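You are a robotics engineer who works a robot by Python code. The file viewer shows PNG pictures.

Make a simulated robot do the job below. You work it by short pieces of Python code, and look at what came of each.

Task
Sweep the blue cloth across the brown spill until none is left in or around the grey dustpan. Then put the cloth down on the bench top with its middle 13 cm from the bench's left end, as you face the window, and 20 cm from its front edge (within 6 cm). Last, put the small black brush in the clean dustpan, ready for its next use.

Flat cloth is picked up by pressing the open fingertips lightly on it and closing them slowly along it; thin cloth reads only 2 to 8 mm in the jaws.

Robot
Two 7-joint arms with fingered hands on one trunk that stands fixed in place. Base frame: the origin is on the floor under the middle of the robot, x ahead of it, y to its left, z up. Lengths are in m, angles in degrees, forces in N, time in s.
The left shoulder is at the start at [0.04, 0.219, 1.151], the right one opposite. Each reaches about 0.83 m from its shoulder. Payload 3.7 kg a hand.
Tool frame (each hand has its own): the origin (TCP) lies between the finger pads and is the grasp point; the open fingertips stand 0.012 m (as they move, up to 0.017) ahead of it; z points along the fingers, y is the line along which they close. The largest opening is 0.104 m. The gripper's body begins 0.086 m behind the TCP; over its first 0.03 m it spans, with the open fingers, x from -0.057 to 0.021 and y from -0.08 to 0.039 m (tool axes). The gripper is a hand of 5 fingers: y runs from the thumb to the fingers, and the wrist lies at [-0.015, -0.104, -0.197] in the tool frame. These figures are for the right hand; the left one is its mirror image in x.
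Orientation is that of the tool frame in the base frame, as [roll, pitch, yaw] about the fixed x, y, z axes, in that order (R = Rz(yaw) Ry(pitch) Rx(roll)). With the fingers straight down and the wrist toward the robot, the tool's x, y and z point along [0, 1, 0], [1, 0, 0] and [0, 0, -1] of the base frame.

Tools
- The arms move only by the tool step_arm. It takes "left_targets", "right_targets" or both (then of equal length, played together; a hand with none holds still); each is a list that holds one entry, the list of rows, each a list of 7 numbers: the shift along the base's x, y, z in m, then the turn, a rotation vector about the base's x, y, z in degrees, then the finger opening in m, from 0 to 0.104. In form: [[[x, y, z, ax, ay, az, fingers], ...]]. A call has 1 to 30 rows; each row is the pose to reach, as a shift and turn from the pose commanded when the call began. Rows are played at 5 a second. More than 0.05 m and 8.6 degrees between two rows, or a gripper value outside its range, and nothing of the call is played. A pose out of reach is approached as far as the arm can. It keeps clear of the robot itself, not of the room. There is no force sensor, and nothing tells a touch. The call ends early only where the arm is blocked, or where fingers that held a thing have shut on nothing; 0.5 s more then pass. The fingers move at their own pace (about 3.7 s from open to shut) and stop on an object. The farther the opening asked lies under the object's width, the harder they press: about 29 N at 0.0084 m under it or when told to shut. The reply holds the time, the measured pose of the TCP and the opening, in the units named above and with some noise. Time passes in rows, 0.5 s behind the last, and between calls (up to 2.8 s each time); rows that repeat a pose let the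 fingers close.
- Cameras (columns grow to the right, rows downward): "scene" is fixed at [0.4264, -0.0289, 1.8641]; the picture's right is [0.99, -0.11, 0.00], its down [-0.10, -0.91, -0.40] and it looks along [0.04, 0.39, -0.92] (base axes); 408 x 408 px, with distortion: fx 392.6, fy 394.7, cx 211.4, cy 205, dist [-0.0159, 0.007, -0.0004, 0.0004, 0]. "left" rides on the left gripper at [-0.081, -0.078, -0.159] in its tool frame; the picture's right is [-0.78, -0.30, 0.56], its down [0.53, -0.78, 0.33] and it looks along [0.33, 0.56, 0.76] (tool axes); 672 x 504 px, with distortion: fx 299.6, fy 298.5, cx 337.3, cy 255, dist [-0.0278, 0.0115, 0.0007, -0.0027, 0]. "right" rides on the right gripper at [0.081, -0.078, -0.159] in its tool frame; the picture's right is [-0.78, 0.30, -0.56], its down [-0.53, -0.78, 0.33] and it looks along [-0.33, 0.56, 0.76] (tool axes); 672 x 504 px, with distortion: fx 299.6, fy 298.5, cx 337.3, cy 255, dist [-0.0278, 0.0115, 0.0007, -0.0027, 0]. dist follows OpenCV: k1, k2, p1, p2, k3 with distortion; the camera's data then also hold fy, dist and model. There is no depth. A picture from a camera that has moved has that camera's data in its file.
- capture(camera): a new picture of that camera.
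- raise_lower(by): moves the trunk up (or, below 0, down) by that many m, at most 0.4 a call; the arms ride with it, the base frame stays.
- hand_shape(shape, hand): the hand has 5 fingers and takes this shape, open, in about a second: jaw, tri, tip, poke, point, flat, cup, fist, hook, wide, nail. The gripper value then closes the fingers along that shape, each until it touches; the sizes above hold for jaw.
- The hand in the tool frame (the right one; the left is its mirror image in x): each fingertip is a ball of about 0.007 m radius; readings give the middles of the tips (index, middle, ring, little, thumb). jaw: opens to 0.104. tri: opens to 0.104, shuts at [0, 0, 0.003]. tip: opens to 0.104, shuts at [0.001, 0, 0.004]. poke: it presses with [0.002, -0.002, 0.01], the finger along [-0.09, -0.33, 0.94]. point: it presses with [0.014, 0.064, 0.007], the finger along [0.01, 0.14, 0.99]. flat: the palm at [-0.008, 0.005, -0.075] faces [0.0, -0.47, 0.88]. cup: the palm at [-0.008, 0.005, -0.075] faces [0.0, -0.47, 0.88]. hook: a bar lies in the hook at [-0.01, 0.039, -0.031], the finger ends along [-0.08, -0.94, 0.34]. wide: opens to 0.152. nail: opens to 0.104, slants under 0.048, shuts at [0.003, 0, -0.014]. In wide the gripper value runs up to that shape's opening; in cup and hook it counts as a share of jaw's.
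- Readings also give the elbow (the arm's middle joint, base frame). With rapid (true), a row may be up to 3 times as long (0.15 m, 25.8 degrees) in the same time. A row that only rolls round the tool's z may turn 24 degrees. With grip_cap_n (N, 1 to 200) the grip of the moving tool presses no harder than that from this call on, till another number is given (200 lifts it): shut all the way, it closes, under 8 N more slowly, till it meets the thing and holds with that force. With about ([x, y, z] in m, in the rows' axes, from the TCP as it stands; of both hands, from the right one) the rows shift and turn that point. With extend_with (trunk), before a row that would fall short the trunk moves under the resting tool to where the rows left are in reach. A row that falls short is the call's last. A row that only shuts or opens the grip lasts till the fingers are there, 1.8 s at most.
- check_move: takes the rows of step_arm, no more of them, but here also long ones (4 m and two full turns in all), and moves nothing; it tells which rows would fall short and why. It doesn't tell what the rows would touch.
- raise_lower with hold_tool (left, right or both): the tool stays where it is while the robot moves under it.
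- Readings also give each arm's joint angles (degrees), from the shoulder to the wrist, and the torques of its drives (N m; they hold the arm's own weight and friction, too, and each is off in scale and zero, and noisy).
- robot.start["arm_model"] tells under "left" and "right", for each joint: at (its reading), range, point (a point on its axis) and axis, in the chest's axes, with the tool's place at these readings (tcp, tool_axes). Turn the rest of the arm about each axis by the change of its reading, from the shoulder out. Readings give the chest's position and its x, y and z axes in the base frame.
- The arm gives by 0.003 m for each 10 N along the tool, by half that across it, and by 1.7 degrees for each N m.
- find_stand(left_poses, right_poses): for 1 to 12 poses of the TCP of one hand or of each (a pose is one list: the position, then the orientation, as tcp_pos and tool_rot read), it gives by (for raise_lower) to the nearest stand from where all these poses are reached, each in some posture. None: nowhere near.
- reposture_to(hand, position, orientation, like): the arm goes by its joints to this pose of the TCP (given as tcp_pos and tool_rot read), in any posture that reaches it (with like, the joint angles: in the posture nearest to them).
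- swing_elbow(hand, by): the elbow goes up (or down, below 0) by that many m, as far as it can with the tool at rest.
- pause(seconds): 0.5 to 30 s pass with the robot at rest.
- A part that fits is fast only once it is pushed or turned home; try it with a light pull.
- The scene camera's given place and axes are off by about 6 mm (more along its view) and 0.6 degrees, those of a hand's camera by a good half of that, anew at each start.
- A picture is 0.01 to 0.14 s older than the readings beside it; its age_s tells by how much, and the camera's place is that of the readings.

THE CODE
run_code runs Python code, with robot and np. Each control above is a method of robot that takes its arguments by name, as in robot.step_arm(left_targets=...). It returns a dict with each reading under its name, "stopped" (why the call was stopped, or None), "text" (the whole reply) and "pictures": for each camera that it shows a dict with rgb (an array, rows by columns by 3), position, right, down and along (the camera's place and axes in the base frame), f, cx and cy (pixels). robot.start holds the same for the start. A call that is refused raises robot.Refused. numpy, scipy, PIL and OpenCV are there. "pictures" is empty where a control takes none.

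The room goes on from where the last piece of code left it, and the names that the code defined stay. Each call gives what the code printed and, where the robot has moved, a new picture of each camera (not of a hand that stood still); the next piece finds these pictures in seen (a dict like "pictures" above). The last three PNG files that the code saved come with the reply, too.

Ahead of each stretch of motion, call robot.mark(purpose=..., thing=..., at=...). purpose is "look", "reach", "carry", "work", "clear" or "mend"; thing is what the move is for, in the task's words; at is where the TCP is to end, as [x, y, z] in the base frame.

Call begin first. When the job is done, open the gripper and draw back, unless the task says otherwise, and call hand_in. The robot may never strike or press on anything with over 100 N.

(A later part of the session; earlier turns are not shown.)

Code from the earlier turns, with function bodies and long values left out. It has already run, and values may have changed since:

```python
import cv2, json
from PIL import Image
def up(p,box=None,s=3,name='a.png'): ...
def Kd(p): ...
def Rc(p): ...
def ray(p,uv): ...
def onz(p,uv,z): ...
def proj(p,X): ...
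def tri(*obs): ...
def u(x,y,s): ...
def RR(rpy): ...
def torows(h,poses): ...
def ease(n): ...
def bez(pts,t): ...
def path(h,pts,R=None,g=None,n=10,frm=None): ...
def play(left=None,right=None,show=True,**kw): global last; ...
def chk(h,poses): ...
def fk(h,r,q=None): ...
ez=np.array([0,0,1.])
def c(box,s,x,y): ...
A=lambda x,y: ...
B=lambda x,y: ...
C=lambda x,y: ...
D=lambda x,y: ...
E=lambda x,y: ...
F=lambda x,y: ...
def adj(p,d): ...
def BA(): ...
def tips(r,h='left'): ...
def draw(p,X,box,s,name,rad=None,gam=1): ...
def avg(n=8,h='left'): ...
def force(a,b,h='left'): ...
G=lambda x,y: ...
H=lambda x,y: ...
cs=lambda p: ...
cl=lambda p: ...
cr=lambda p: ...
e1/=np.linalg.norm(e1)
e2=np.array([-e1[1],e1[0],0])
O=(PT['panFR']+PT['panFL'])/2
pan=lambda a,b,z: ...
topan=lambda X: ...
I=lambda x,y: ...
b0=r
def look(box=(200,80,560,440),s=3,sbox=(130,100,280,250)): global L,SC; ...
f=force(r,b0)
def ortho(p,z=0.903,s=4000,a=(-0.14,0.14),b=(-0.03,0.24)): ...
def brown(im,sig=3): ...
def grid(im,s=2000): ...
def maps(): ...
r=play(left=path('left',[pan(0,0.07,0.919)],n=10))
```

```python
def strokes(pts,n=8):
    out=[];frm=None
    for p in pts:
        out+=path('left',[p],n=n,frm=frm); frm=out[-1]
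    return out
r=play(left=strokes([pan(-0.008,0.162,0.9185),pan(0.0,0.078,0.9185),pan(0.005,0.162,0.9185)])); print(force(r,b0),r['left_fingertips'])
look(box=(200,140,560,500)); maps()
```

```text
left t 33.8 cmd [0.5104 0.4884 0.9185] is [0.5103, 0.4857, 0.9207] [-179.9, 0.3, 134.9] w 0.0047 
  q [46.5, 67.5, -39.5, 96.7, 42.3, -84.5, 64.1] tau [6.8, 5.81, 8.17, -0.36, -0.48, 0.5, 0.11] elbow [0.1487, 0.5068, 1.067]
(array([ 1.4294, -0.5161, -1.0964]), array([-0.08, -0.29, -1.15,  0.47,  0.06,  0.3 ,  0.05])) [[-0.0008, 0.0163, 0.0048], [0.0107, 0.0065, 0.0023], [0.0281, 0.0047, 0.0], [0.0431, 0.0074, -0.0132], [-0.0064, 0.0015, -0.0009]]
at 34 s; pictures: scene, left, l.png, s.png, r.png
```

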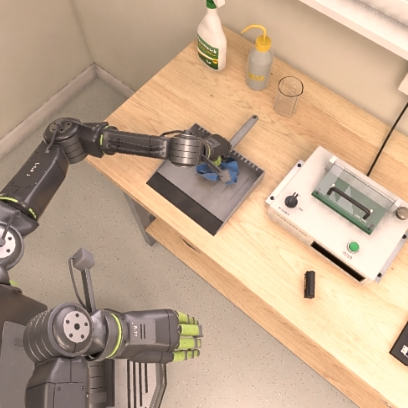

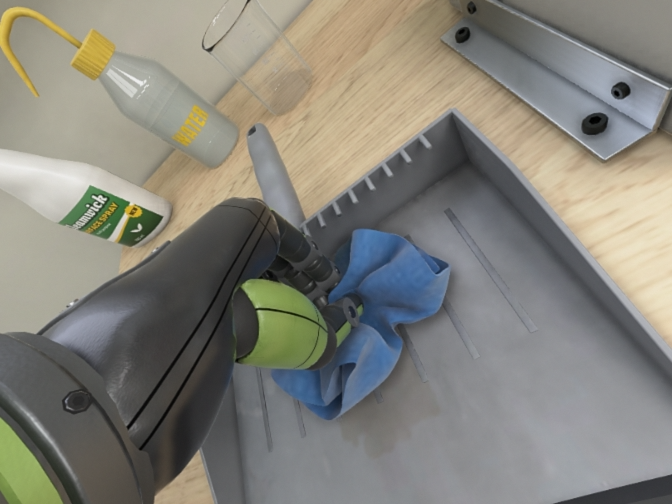

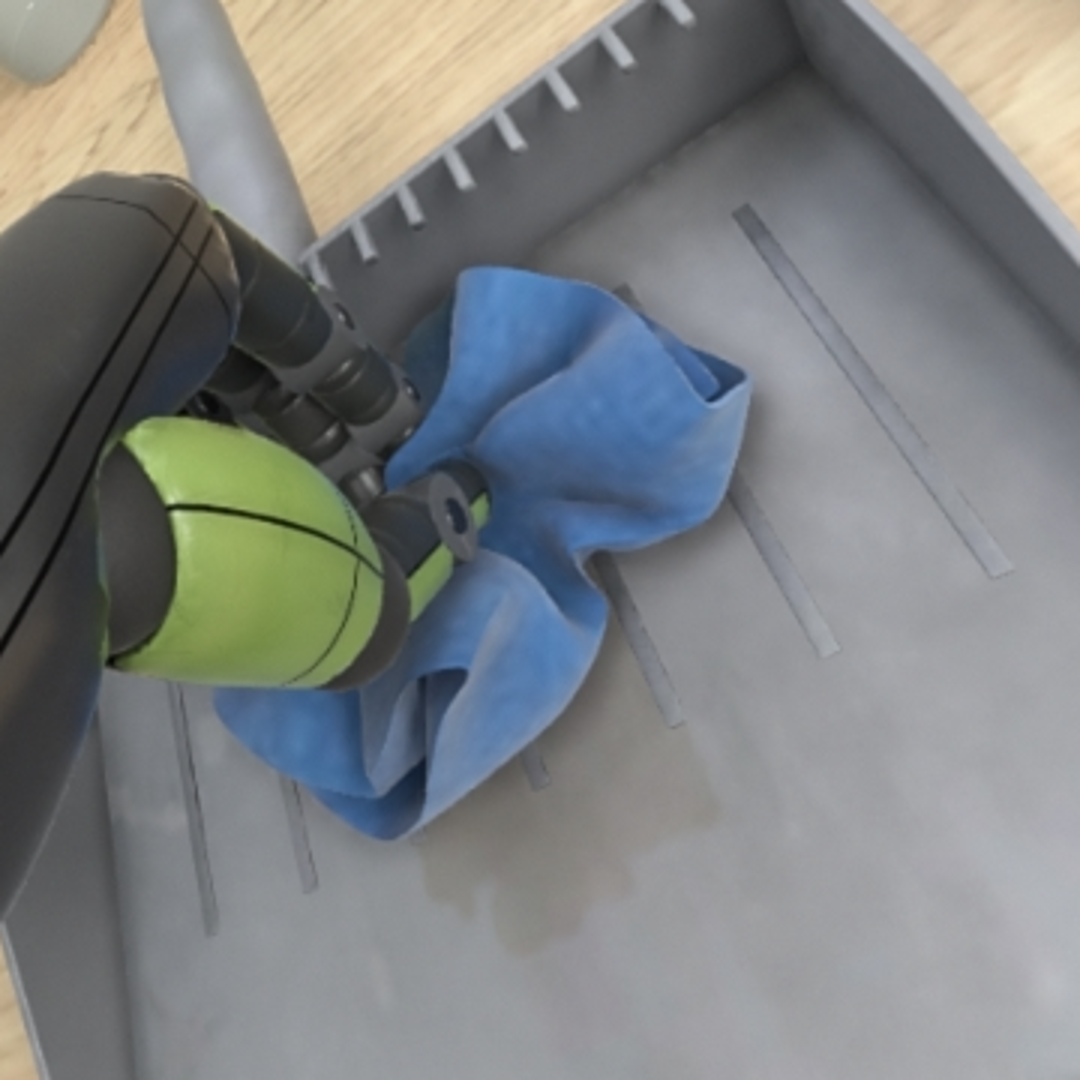

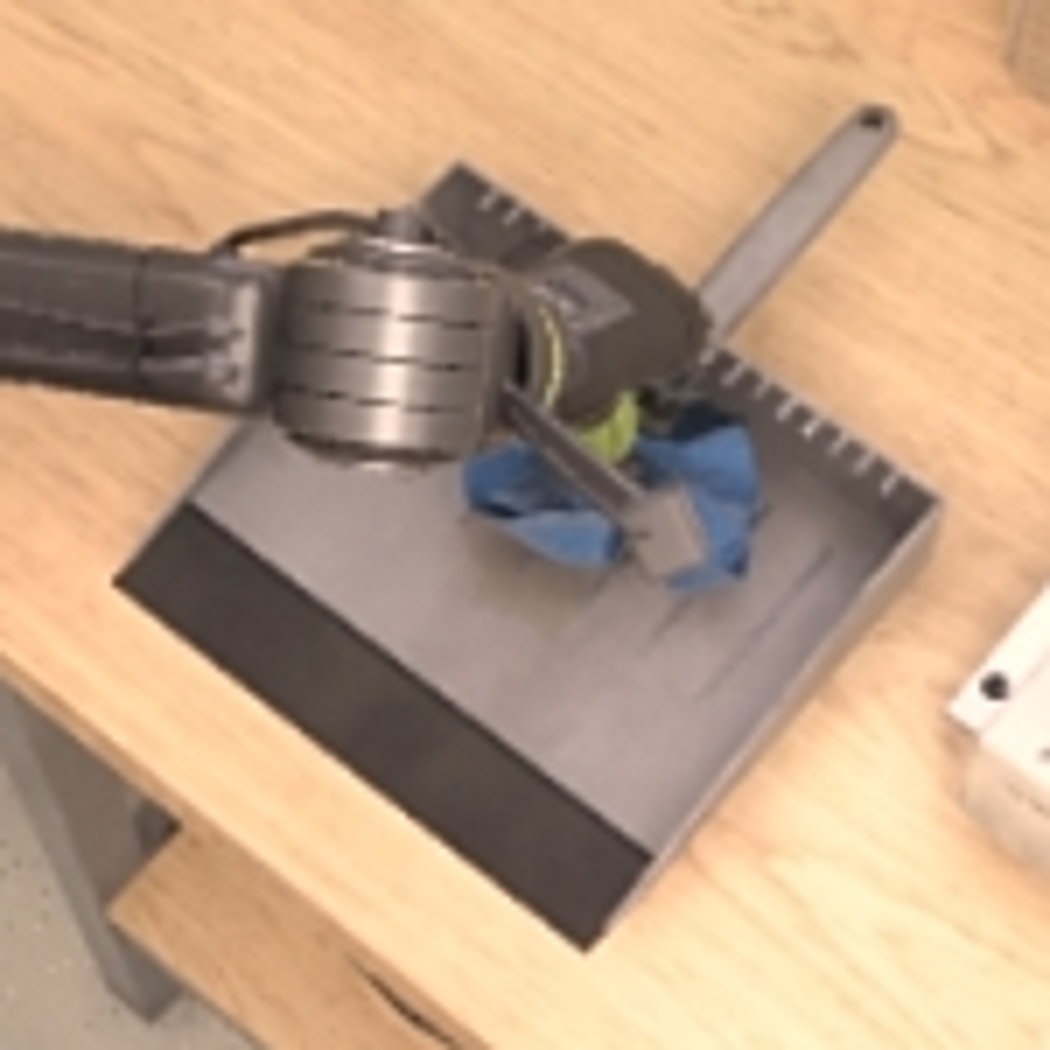

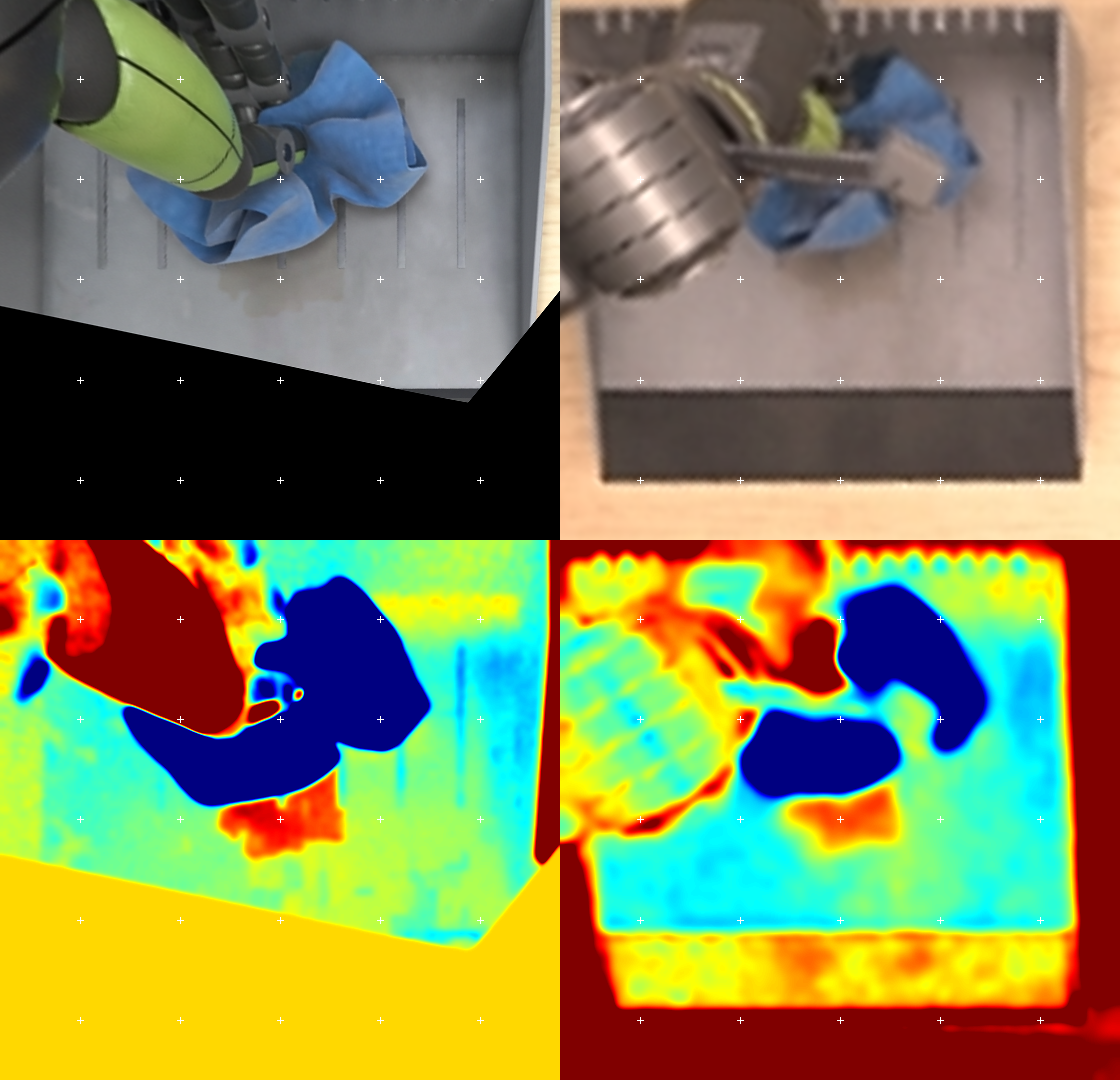

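```python
def film(p,a,b,z=0.903):
    uv=proj(p,pan(a,b,z))[0]; x,y=int(round(uv[0])),int(round(uv[1])); v=p['rgb'][y-4:y+5,x-4:x+5].reshape(-1,3).mean(0); return round(float((v[0]-v[2])/v.mean()),3)
def films(): print([[film(cl(L),a,b) for a in(-0.045,-0.02,-0.01,0,0.01,0.02,0.045)] for b in (0.1,0.072)])
films()
ps=path('left',[pan(0.005,0.16,0.9145),pan(0.002,0.10,0.915),pan(0.0,0.075,0.915)],n=9)
ps+=path('left',[pan(0.003,0.162,0.915)],n=9,frm=ps[-1])
r=play(left=ps); print(force(r,b0),r['left_fingertips'])
look(box=(200,140,560,500)); maps(); films()
```

```text
[[-0.042, 0.046, 0.063, 0.053, 0.044, 0.035, -0.029], [-0.043, -0.036, -0.027, -0.026, -0.035, -0.035, -0.026]]
left t 37.7 cmd [0.509  0.4899 0.915 ] is [0.5082, 0.4894, 0.9193] [179.9, 0.3, 134.8] w 0.0047 
  q [46.4, 68.2, -40.1, 96.8, 42.6, -83.5, 64.5] tau [5.95, 4.69, 5.8, -1.03, -0.31, 0.26, 0.03] elbow [0.146, 0.5063, 1.0723]
(array([ 2.0064,  0.064 , -5.3017]), array([-0.93, -1.41, -3.52, -0.2 ,  0.23,  0.06, -0.03])) [[-0.0008, 0.0163, 0.0048], [0.0107, 0.0065, 0.0023], [0.0281, 0.0047, 0.0], [0.0431, 0.0074, -0.0132], [-0.0064, 0.0015, -0.0009]]
[[-0.043, 0.026, 0.041, 0.033, 0.018, 0.013, -0.029], [-0.043, -0.038, -0.028, -0.03, -0.031, -0.037, -0.026]]
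at 38 s; pictures: scene, l.png, s.png, r.png
```

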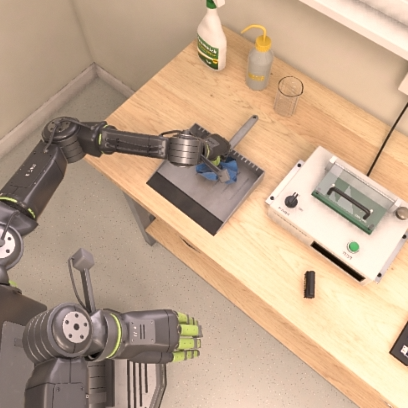

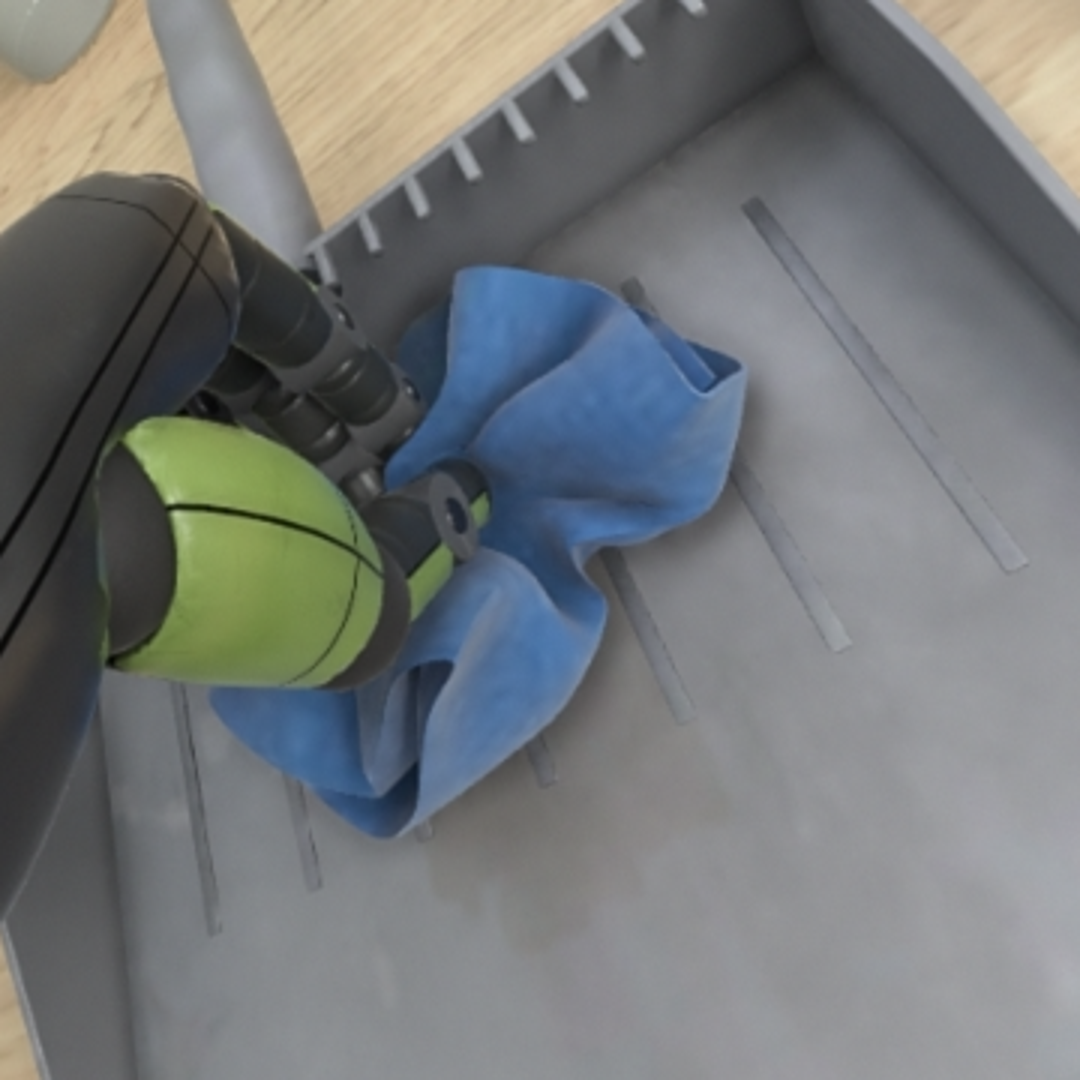

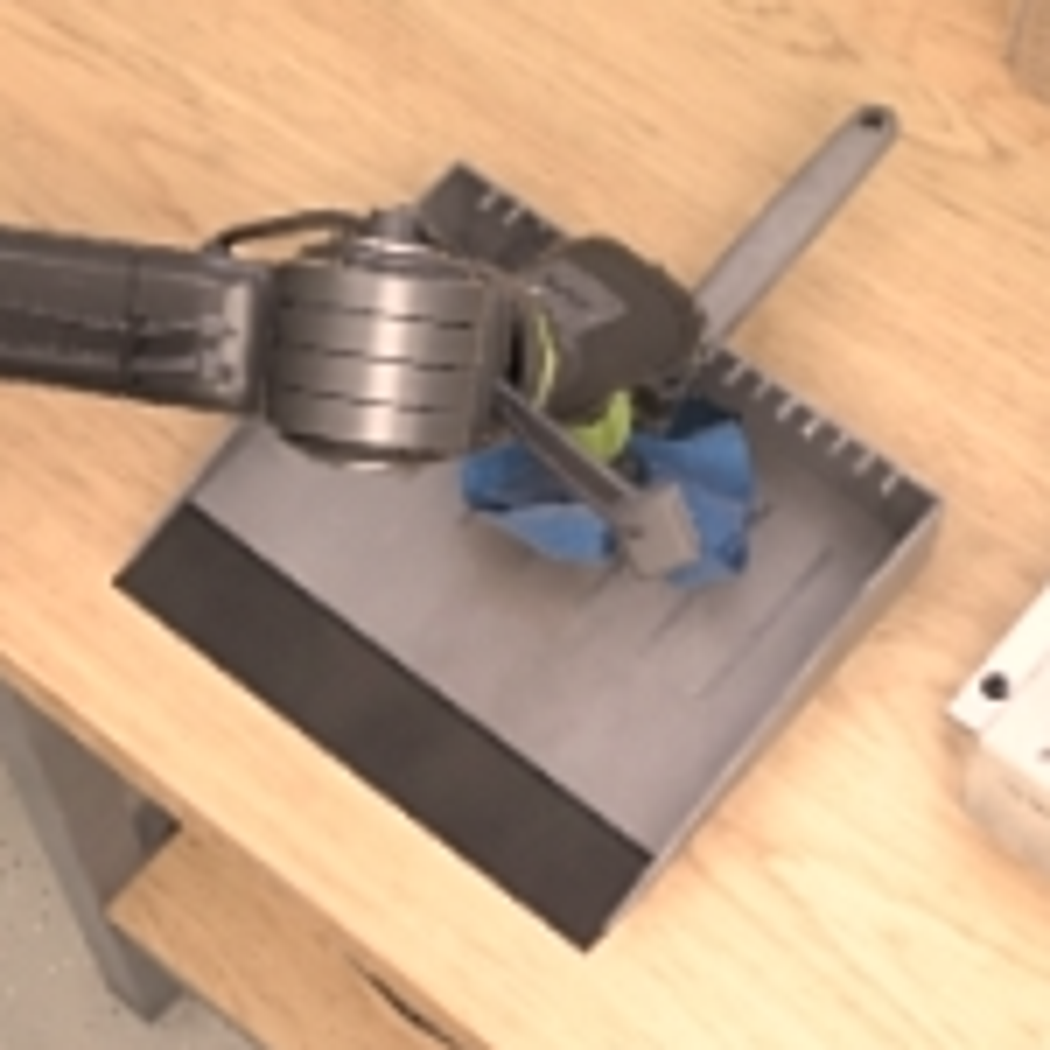

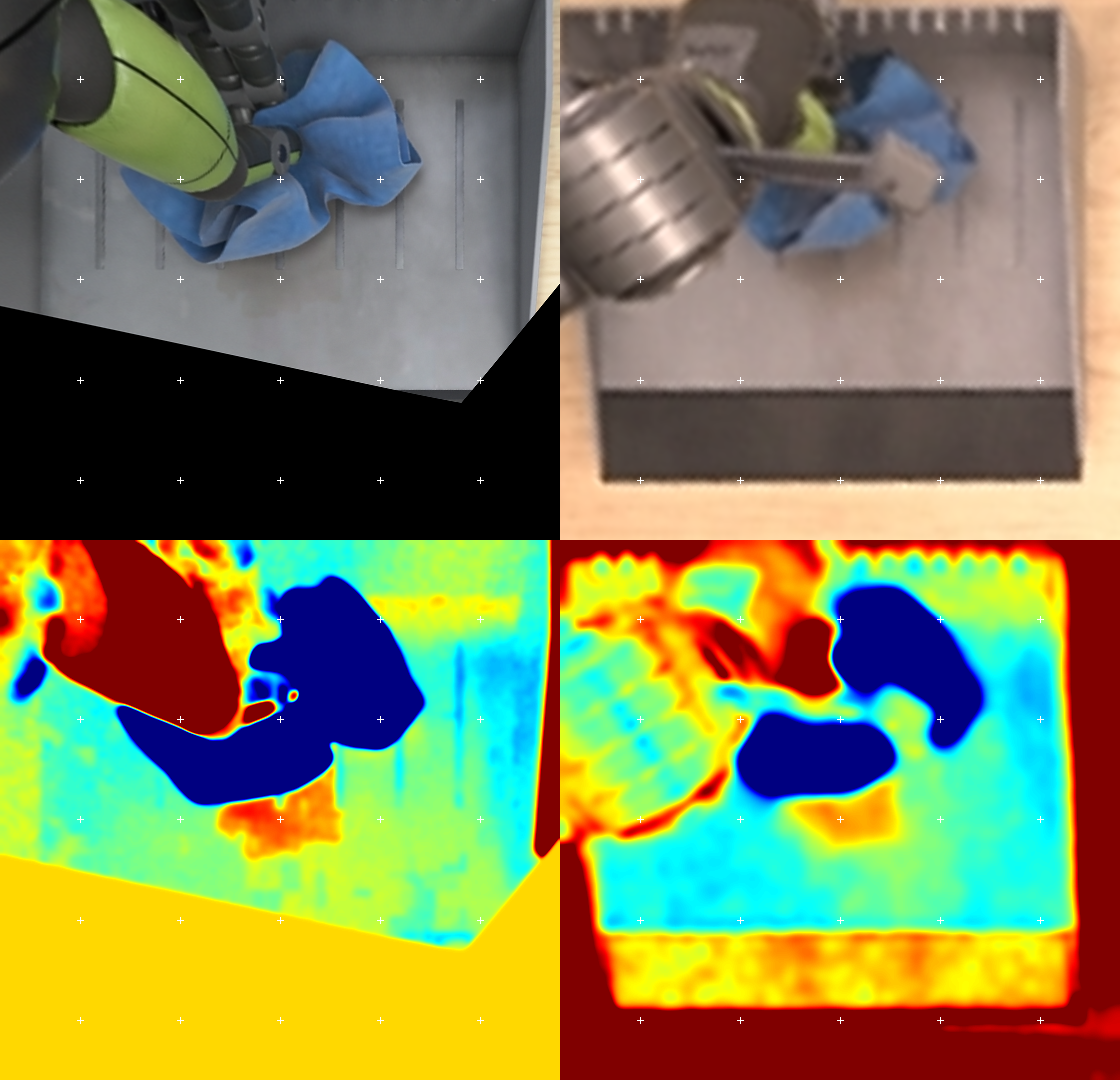

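```python
zz=0.9145
r=play(left=strokes([pan(-0.012,0.078,zz),pan(-0.012,0.162,zz),pan(0.0,0.078,zz),pan(0.003,0.162,zz)],n=7)); print(force(r,b0),r['left_fingertips'])
look(box=(200,140,560,500)); maps(); films()
```

```text
left t 43.8 cmd [0.509  0.4899 0.9145] is [0.5086, 0.4894, 0.9192] [179.9, 0.3, 134.8] w 0.0047 
  q [46.2, 68.0, -39.8, 96.8, 42.5, -83.6, 64.4] tau [6.26, 4.52, 5.77, -1.39, -0.29, 0.3, 0.03] elbow [0.1443, 0.5077, 1.0721]
(array([ 2.4516,  0.237 , -5.6185]), array([-0.62, -1.58, -3.55, -0.56,  0.25,  0.1 , -0.03])) [[-0.0003, 0.0159, 0.0044], [0.0107, 0.0065, 0.0023], [0.0281, 0.0047, 0.0], [0.0431, 0.0074, -0.0132], [-0.0064, 0.0015, -0.0009]]
[[-0.043, -0.001, 0.014, 0.006, -0.003, -0.011, -0.029], [-0.043, -0.036, -0.027, -0.032, -0.033, -0.037, -0.027]]
at 44 s; pictures: scene, l.png, s.png, r.png
```

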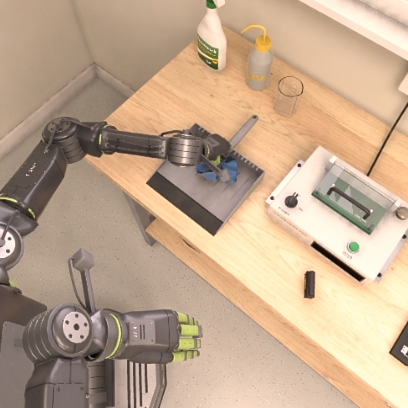

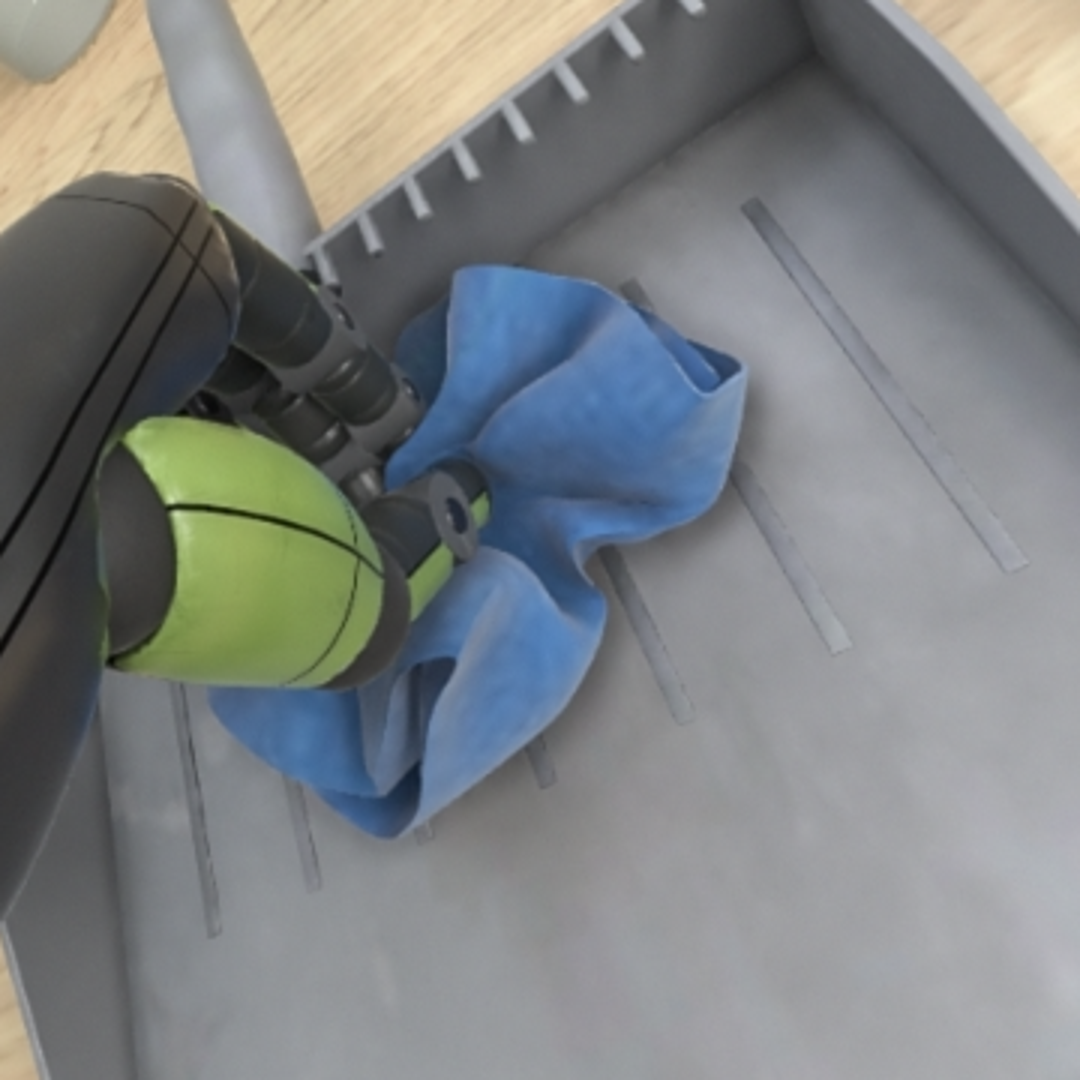

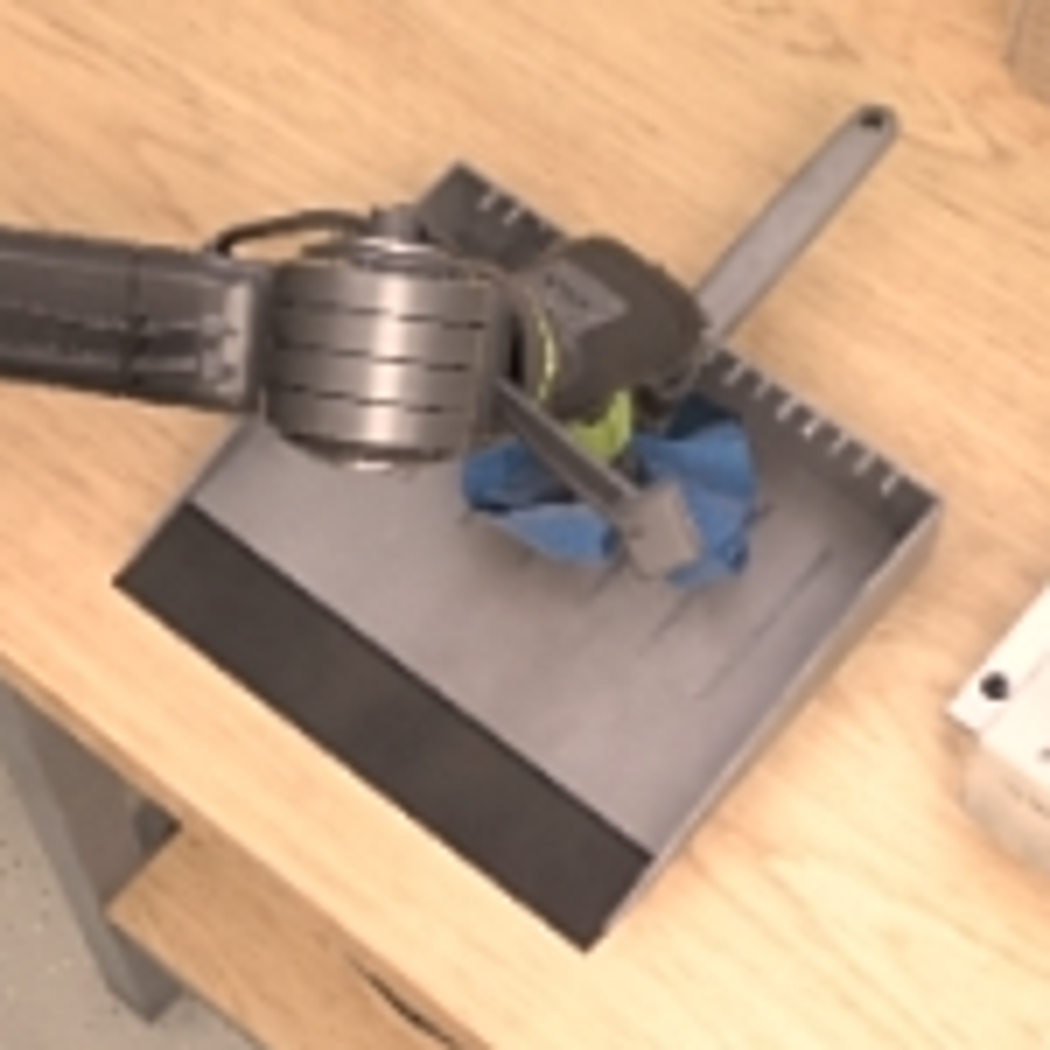

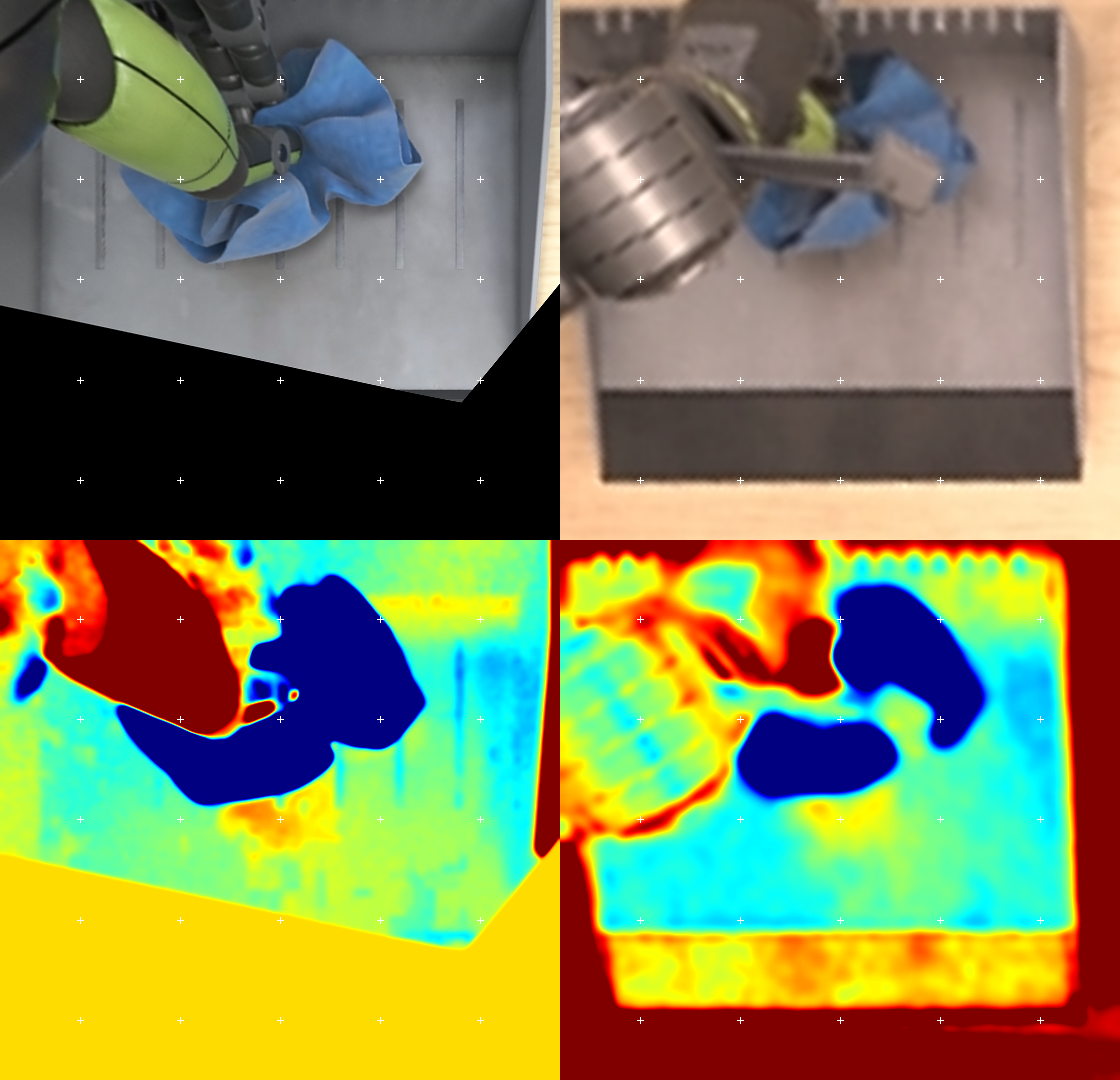

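```python
Lprev=L
zz=0.914
r=play(left=strokes([pan(0.012,0.076,zz),pan(0.010,0.160,zz),pan(-0.005,0.076,zz),pan(-0.012,0.160,zz)],n=7),show=False)
r=play(left=strokes([pan(-0.018,0.076,zz),pan(-0.008,0.160,zz),pan(0.0,0.076,zz),pan(0.003,0.162,zz)],n=7)); print(force(r,b0),r['left_fingertips'])
look(box=(200,140,560,500)); maps(); films()
```

```text
left t 55.8 cmd [0.509  0.4899 0.914 ] is [0.5094, 0.487, 0.9194] [179.9, 0.3, 134.7] w 0.0047 
  q [45.5, 67.6, -38.7, 96.8, 42.0, -83.8, 64.1] tau [5.65, 4.89, 5.96, -1.05, -0.31, 0.18, 0.06] elbow [0.1475, 0.5073, 1.0706]
(array([ 1.638 ,  0.1557, -5.2545]), array([-1.23, -1.21, -3.36, -0.22,  0.23, -0.02,  0.  ])) [[-0.0003, 0.0159, 0.0044], [0.0107, 0.0065, 0.0023], [0.0281, 0.0047, 0.0], [0.0431, 0.0074, -0.0132], [-0.0064, 0.0015, -0.0009]]
[[-0.044, -0.034, -0.01, -0.013, -0.021, -0.026, -0.03], [-0.043, -0.033, -0.027, -0.031, -0.032, -0.038, -0.025]]
at 56 s; pictures: scene, l.png, s.png, r.png
```

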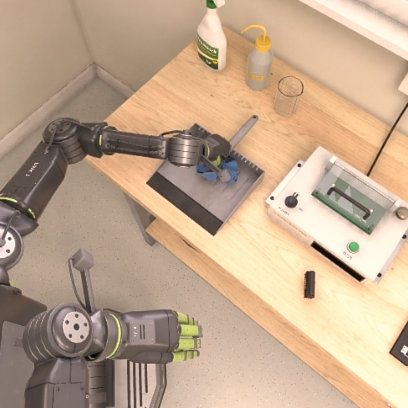

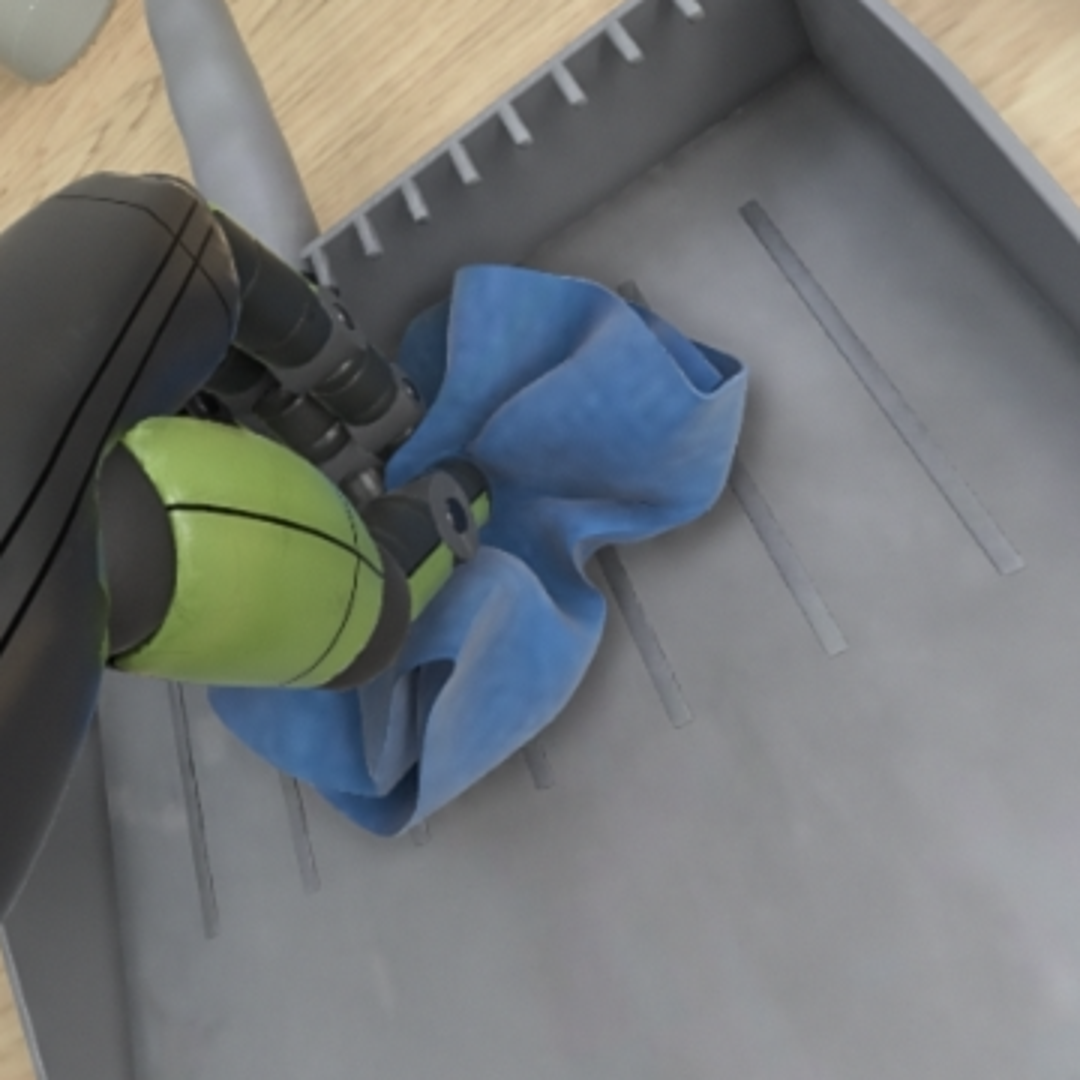

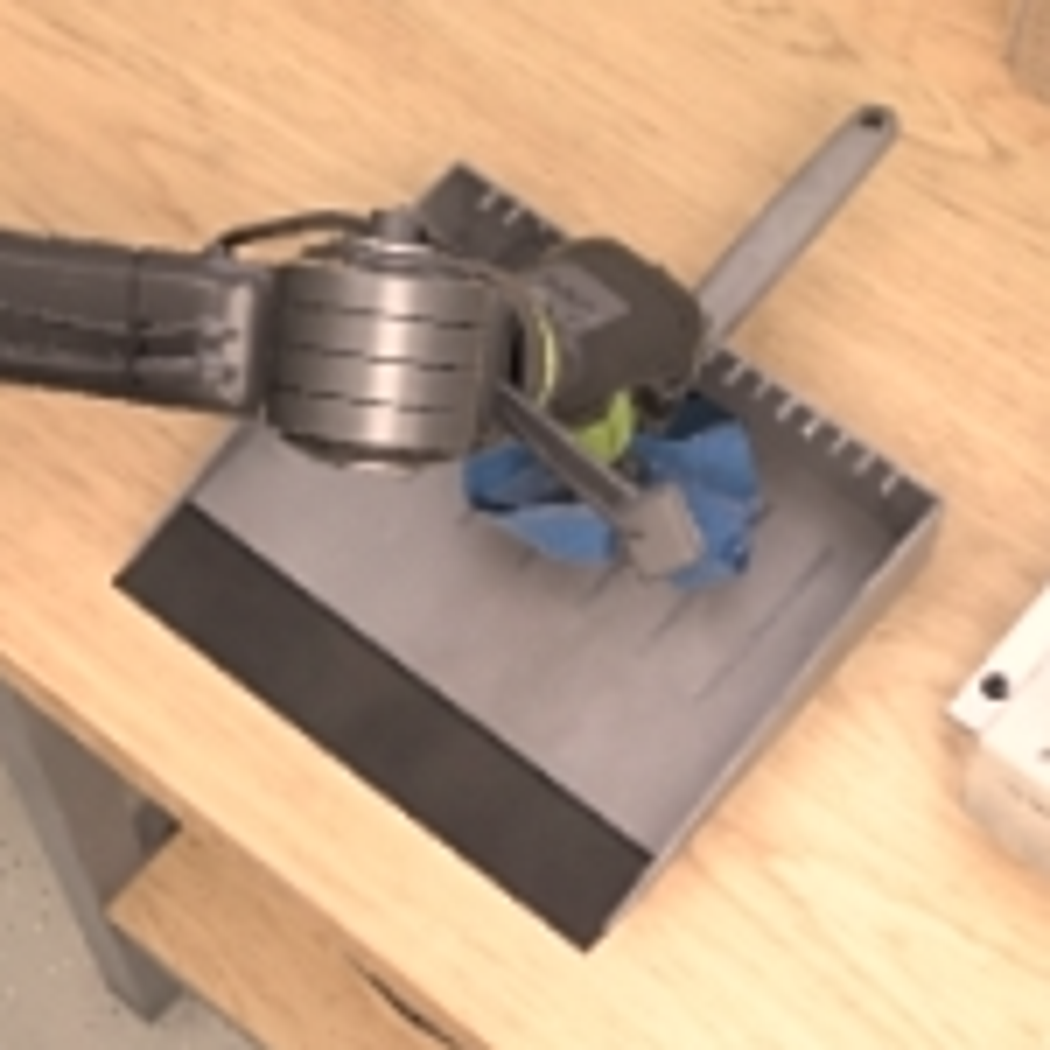

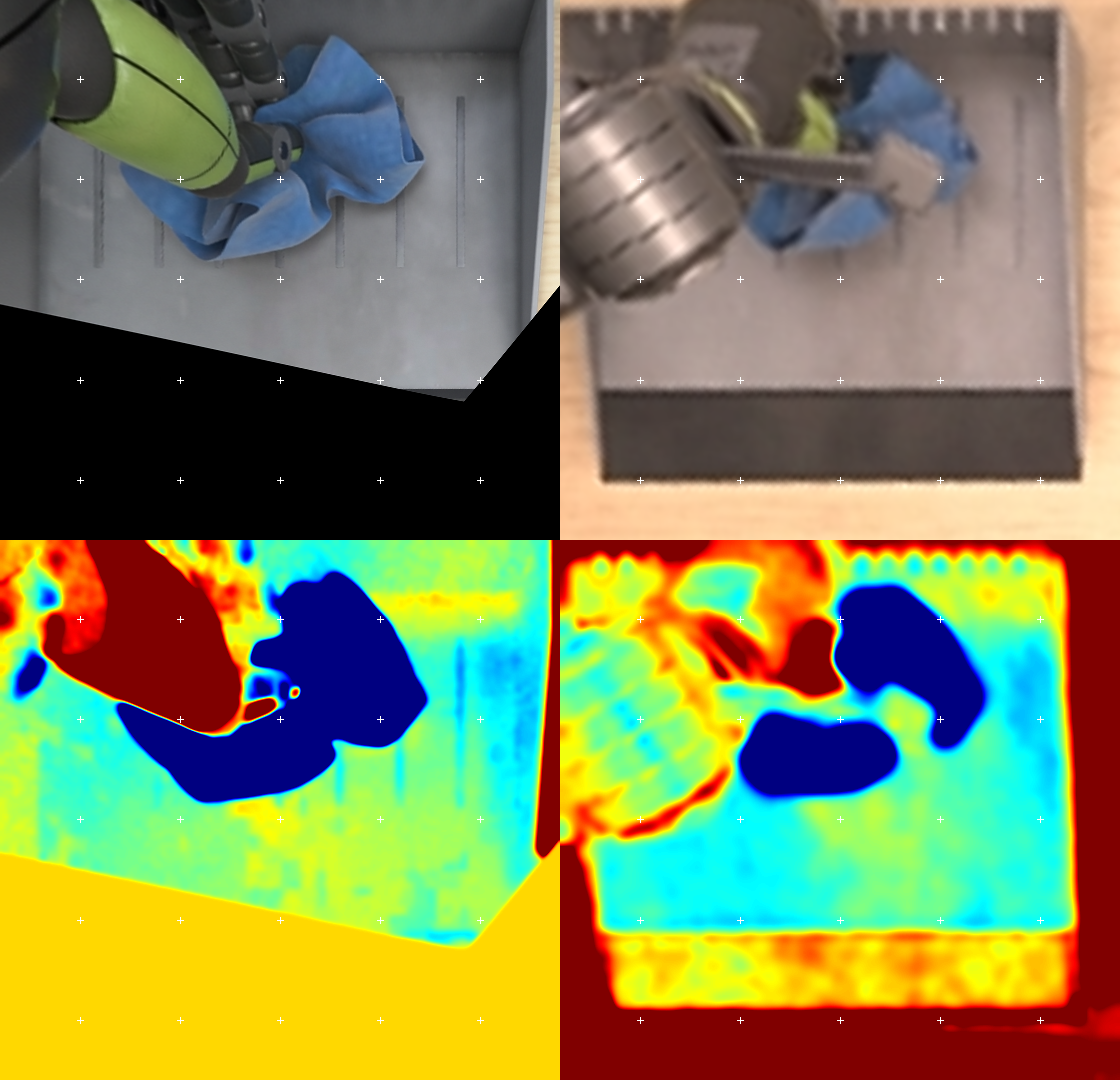

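```python
Lprev=L
r=play(left=strokes([pan(-0.02,0.078,zz),pan(-0.02,0.160,zz),pan(-0.006,0.076,zz),pan(0.003,0.162,zz)],n=7)); print(force(r,b0),r['left_fingertips'])
look(box=(200,140,560,500)); maps(); films()
```

```text
left t 61.7 cmd [0.509  0.4899 0.914 ] is [0.5087, 0.4887, 0.9189] [179.7, 0.5, 134.9] w 0.0047 
  q [45.3, 67.7, -38.6, 96.9, 42.0, -83.8, 64.2] tau [5.35, 4.7, 5.31, -1.31, -0.26, 0.21, 0.01] elbow [0.1441, 0.507, 1.0728]
(array([ 2.2541,  0.4233, -6.6658]), array([-1.53, -1.4 , -4.01, -0.48,  0.28,  0.01, -0.05])) [[-0.0003, 0.0159, 0.0044], [0.0107, 0.0065, 0.0023], [0.0281, 0.0047, 0.0], [0.0431, 0.0074, -0.0132], [-0.0064, 0.0015, -0.0009]]
[[-0.044, -0.038, -0.012, -0.014, -0.02, -0.028, -0.028], [-0.045, -0.035, -0.025, -0.028, -0.033, -0.034, -0.027]]
at 62 s; pictures: scene, l.png, s.png, r.png
```

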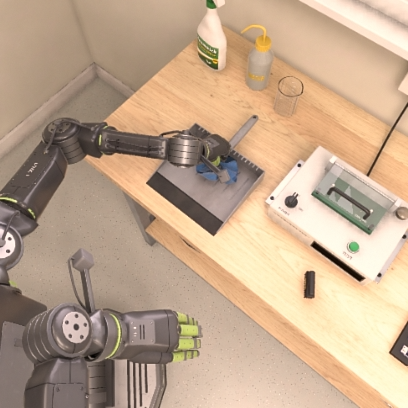

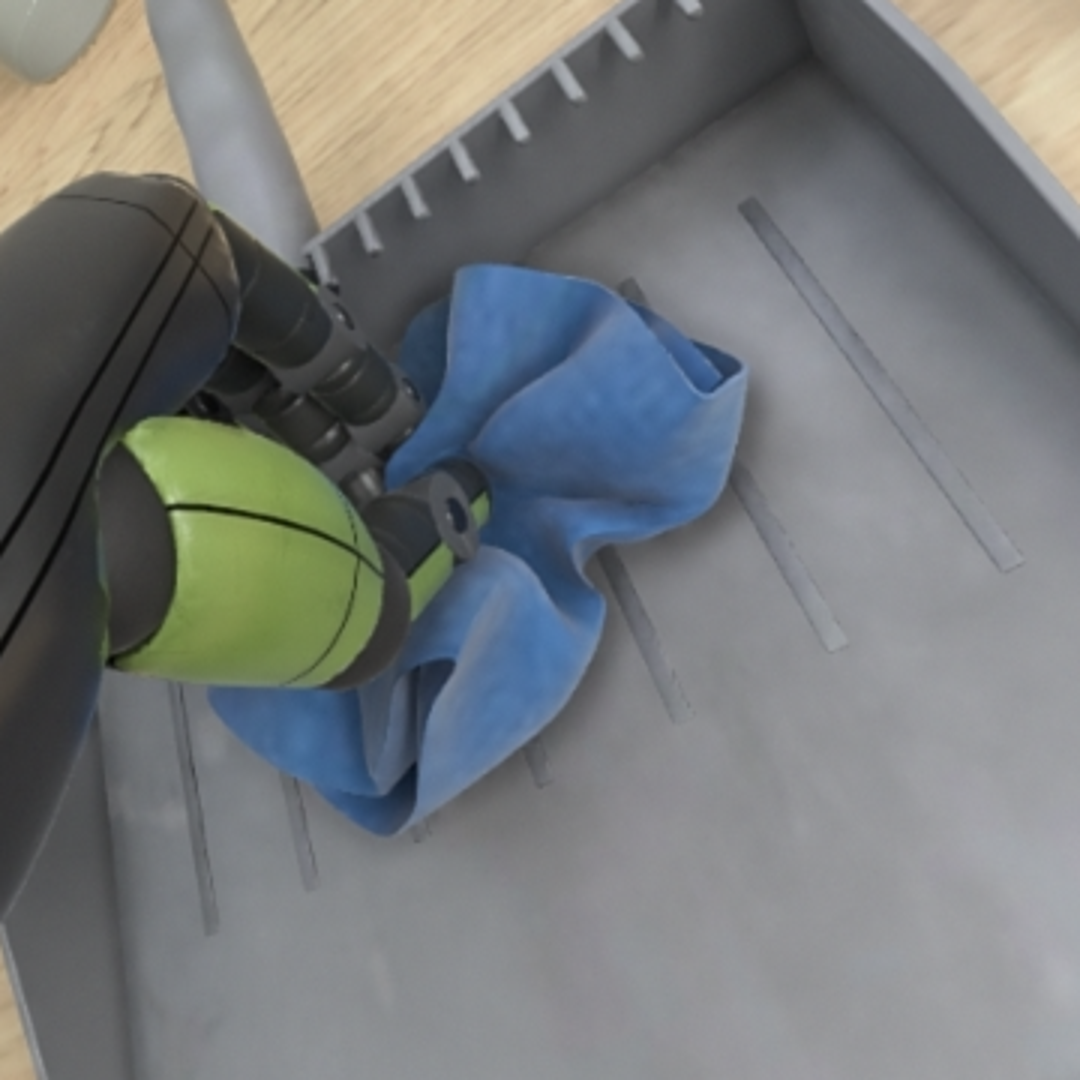

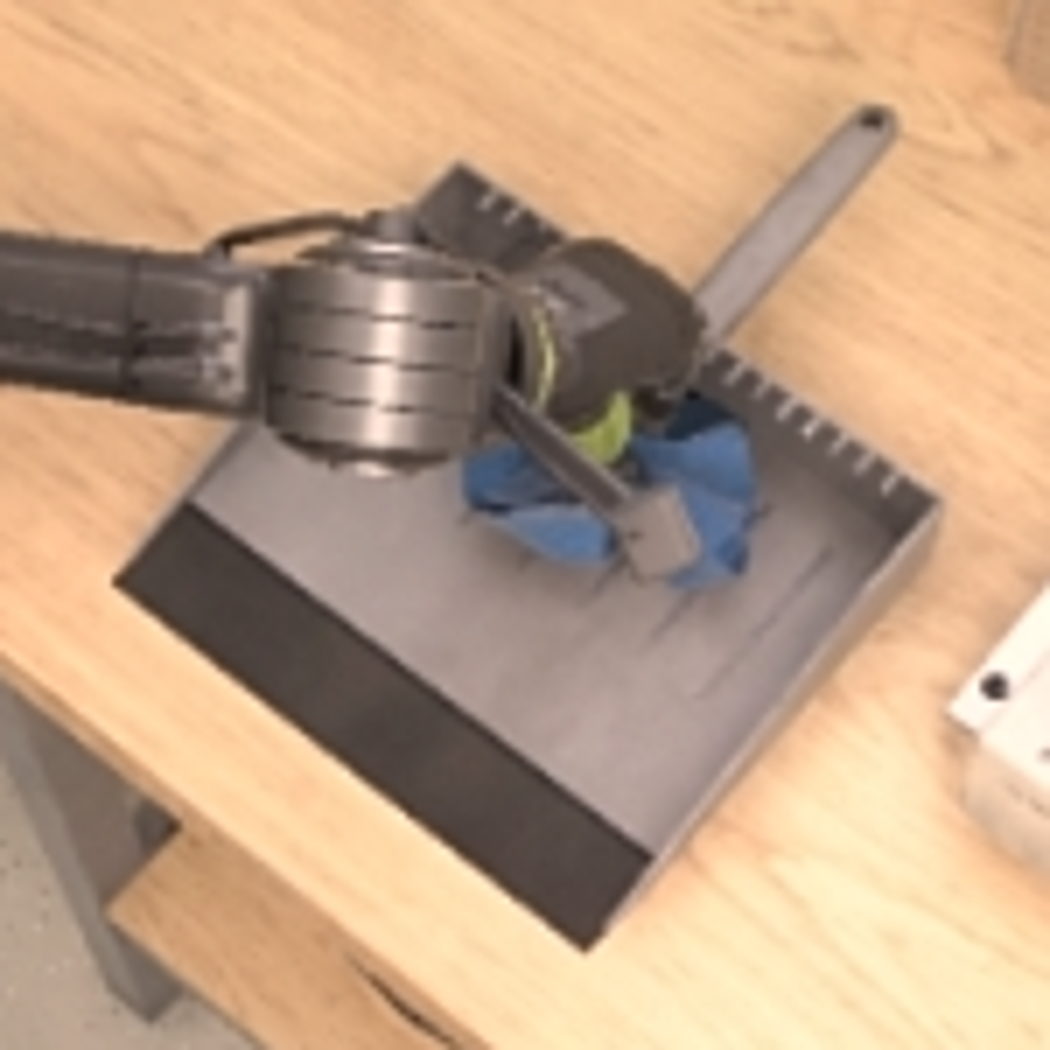

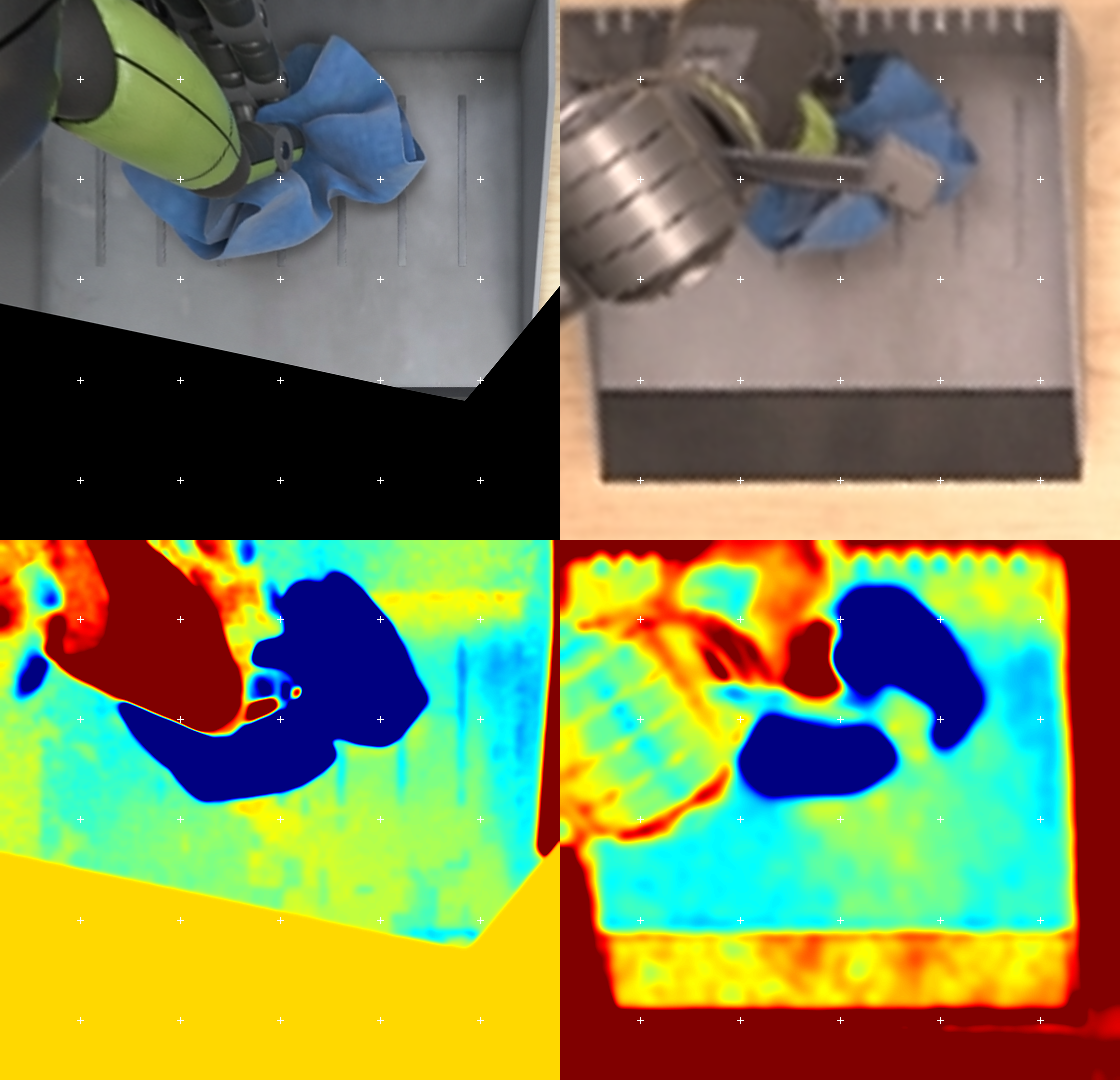

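```python
ps=path('left',[pan(-0.005,0.085,zz)],n=7)
r=play(left=ps,show=False)
robot.mark(purpose='carry',thing='blue cloth',at=[0.345,0.645,0.922])
r=play(left=path('left',[pan(-0.005,0.085,0.98),pan(-0.04,0.095,1.015),pan(-0.115,0.115,1.015)],n=9))
look(box=(312,100,672,460)); maps()
```

```text
left t 66.0 cmd [0.3925 0.5404 1.015 ] is [0.3926, 0.5388, 1.0156] [-179.9, 0.2, 134.9] w 0.0046 
  q [43.4, 100.6, -37.2, 112.0, 66.9, -75.3, 63.7] tau [4.13, 6.57, 9.91, -2.51, -0.51, 0.39, 0.08] elbow [0.0206, 0.5335, 1.1948]
at 66 s; pictures: scene, left, l.png, s.png, r.png
```

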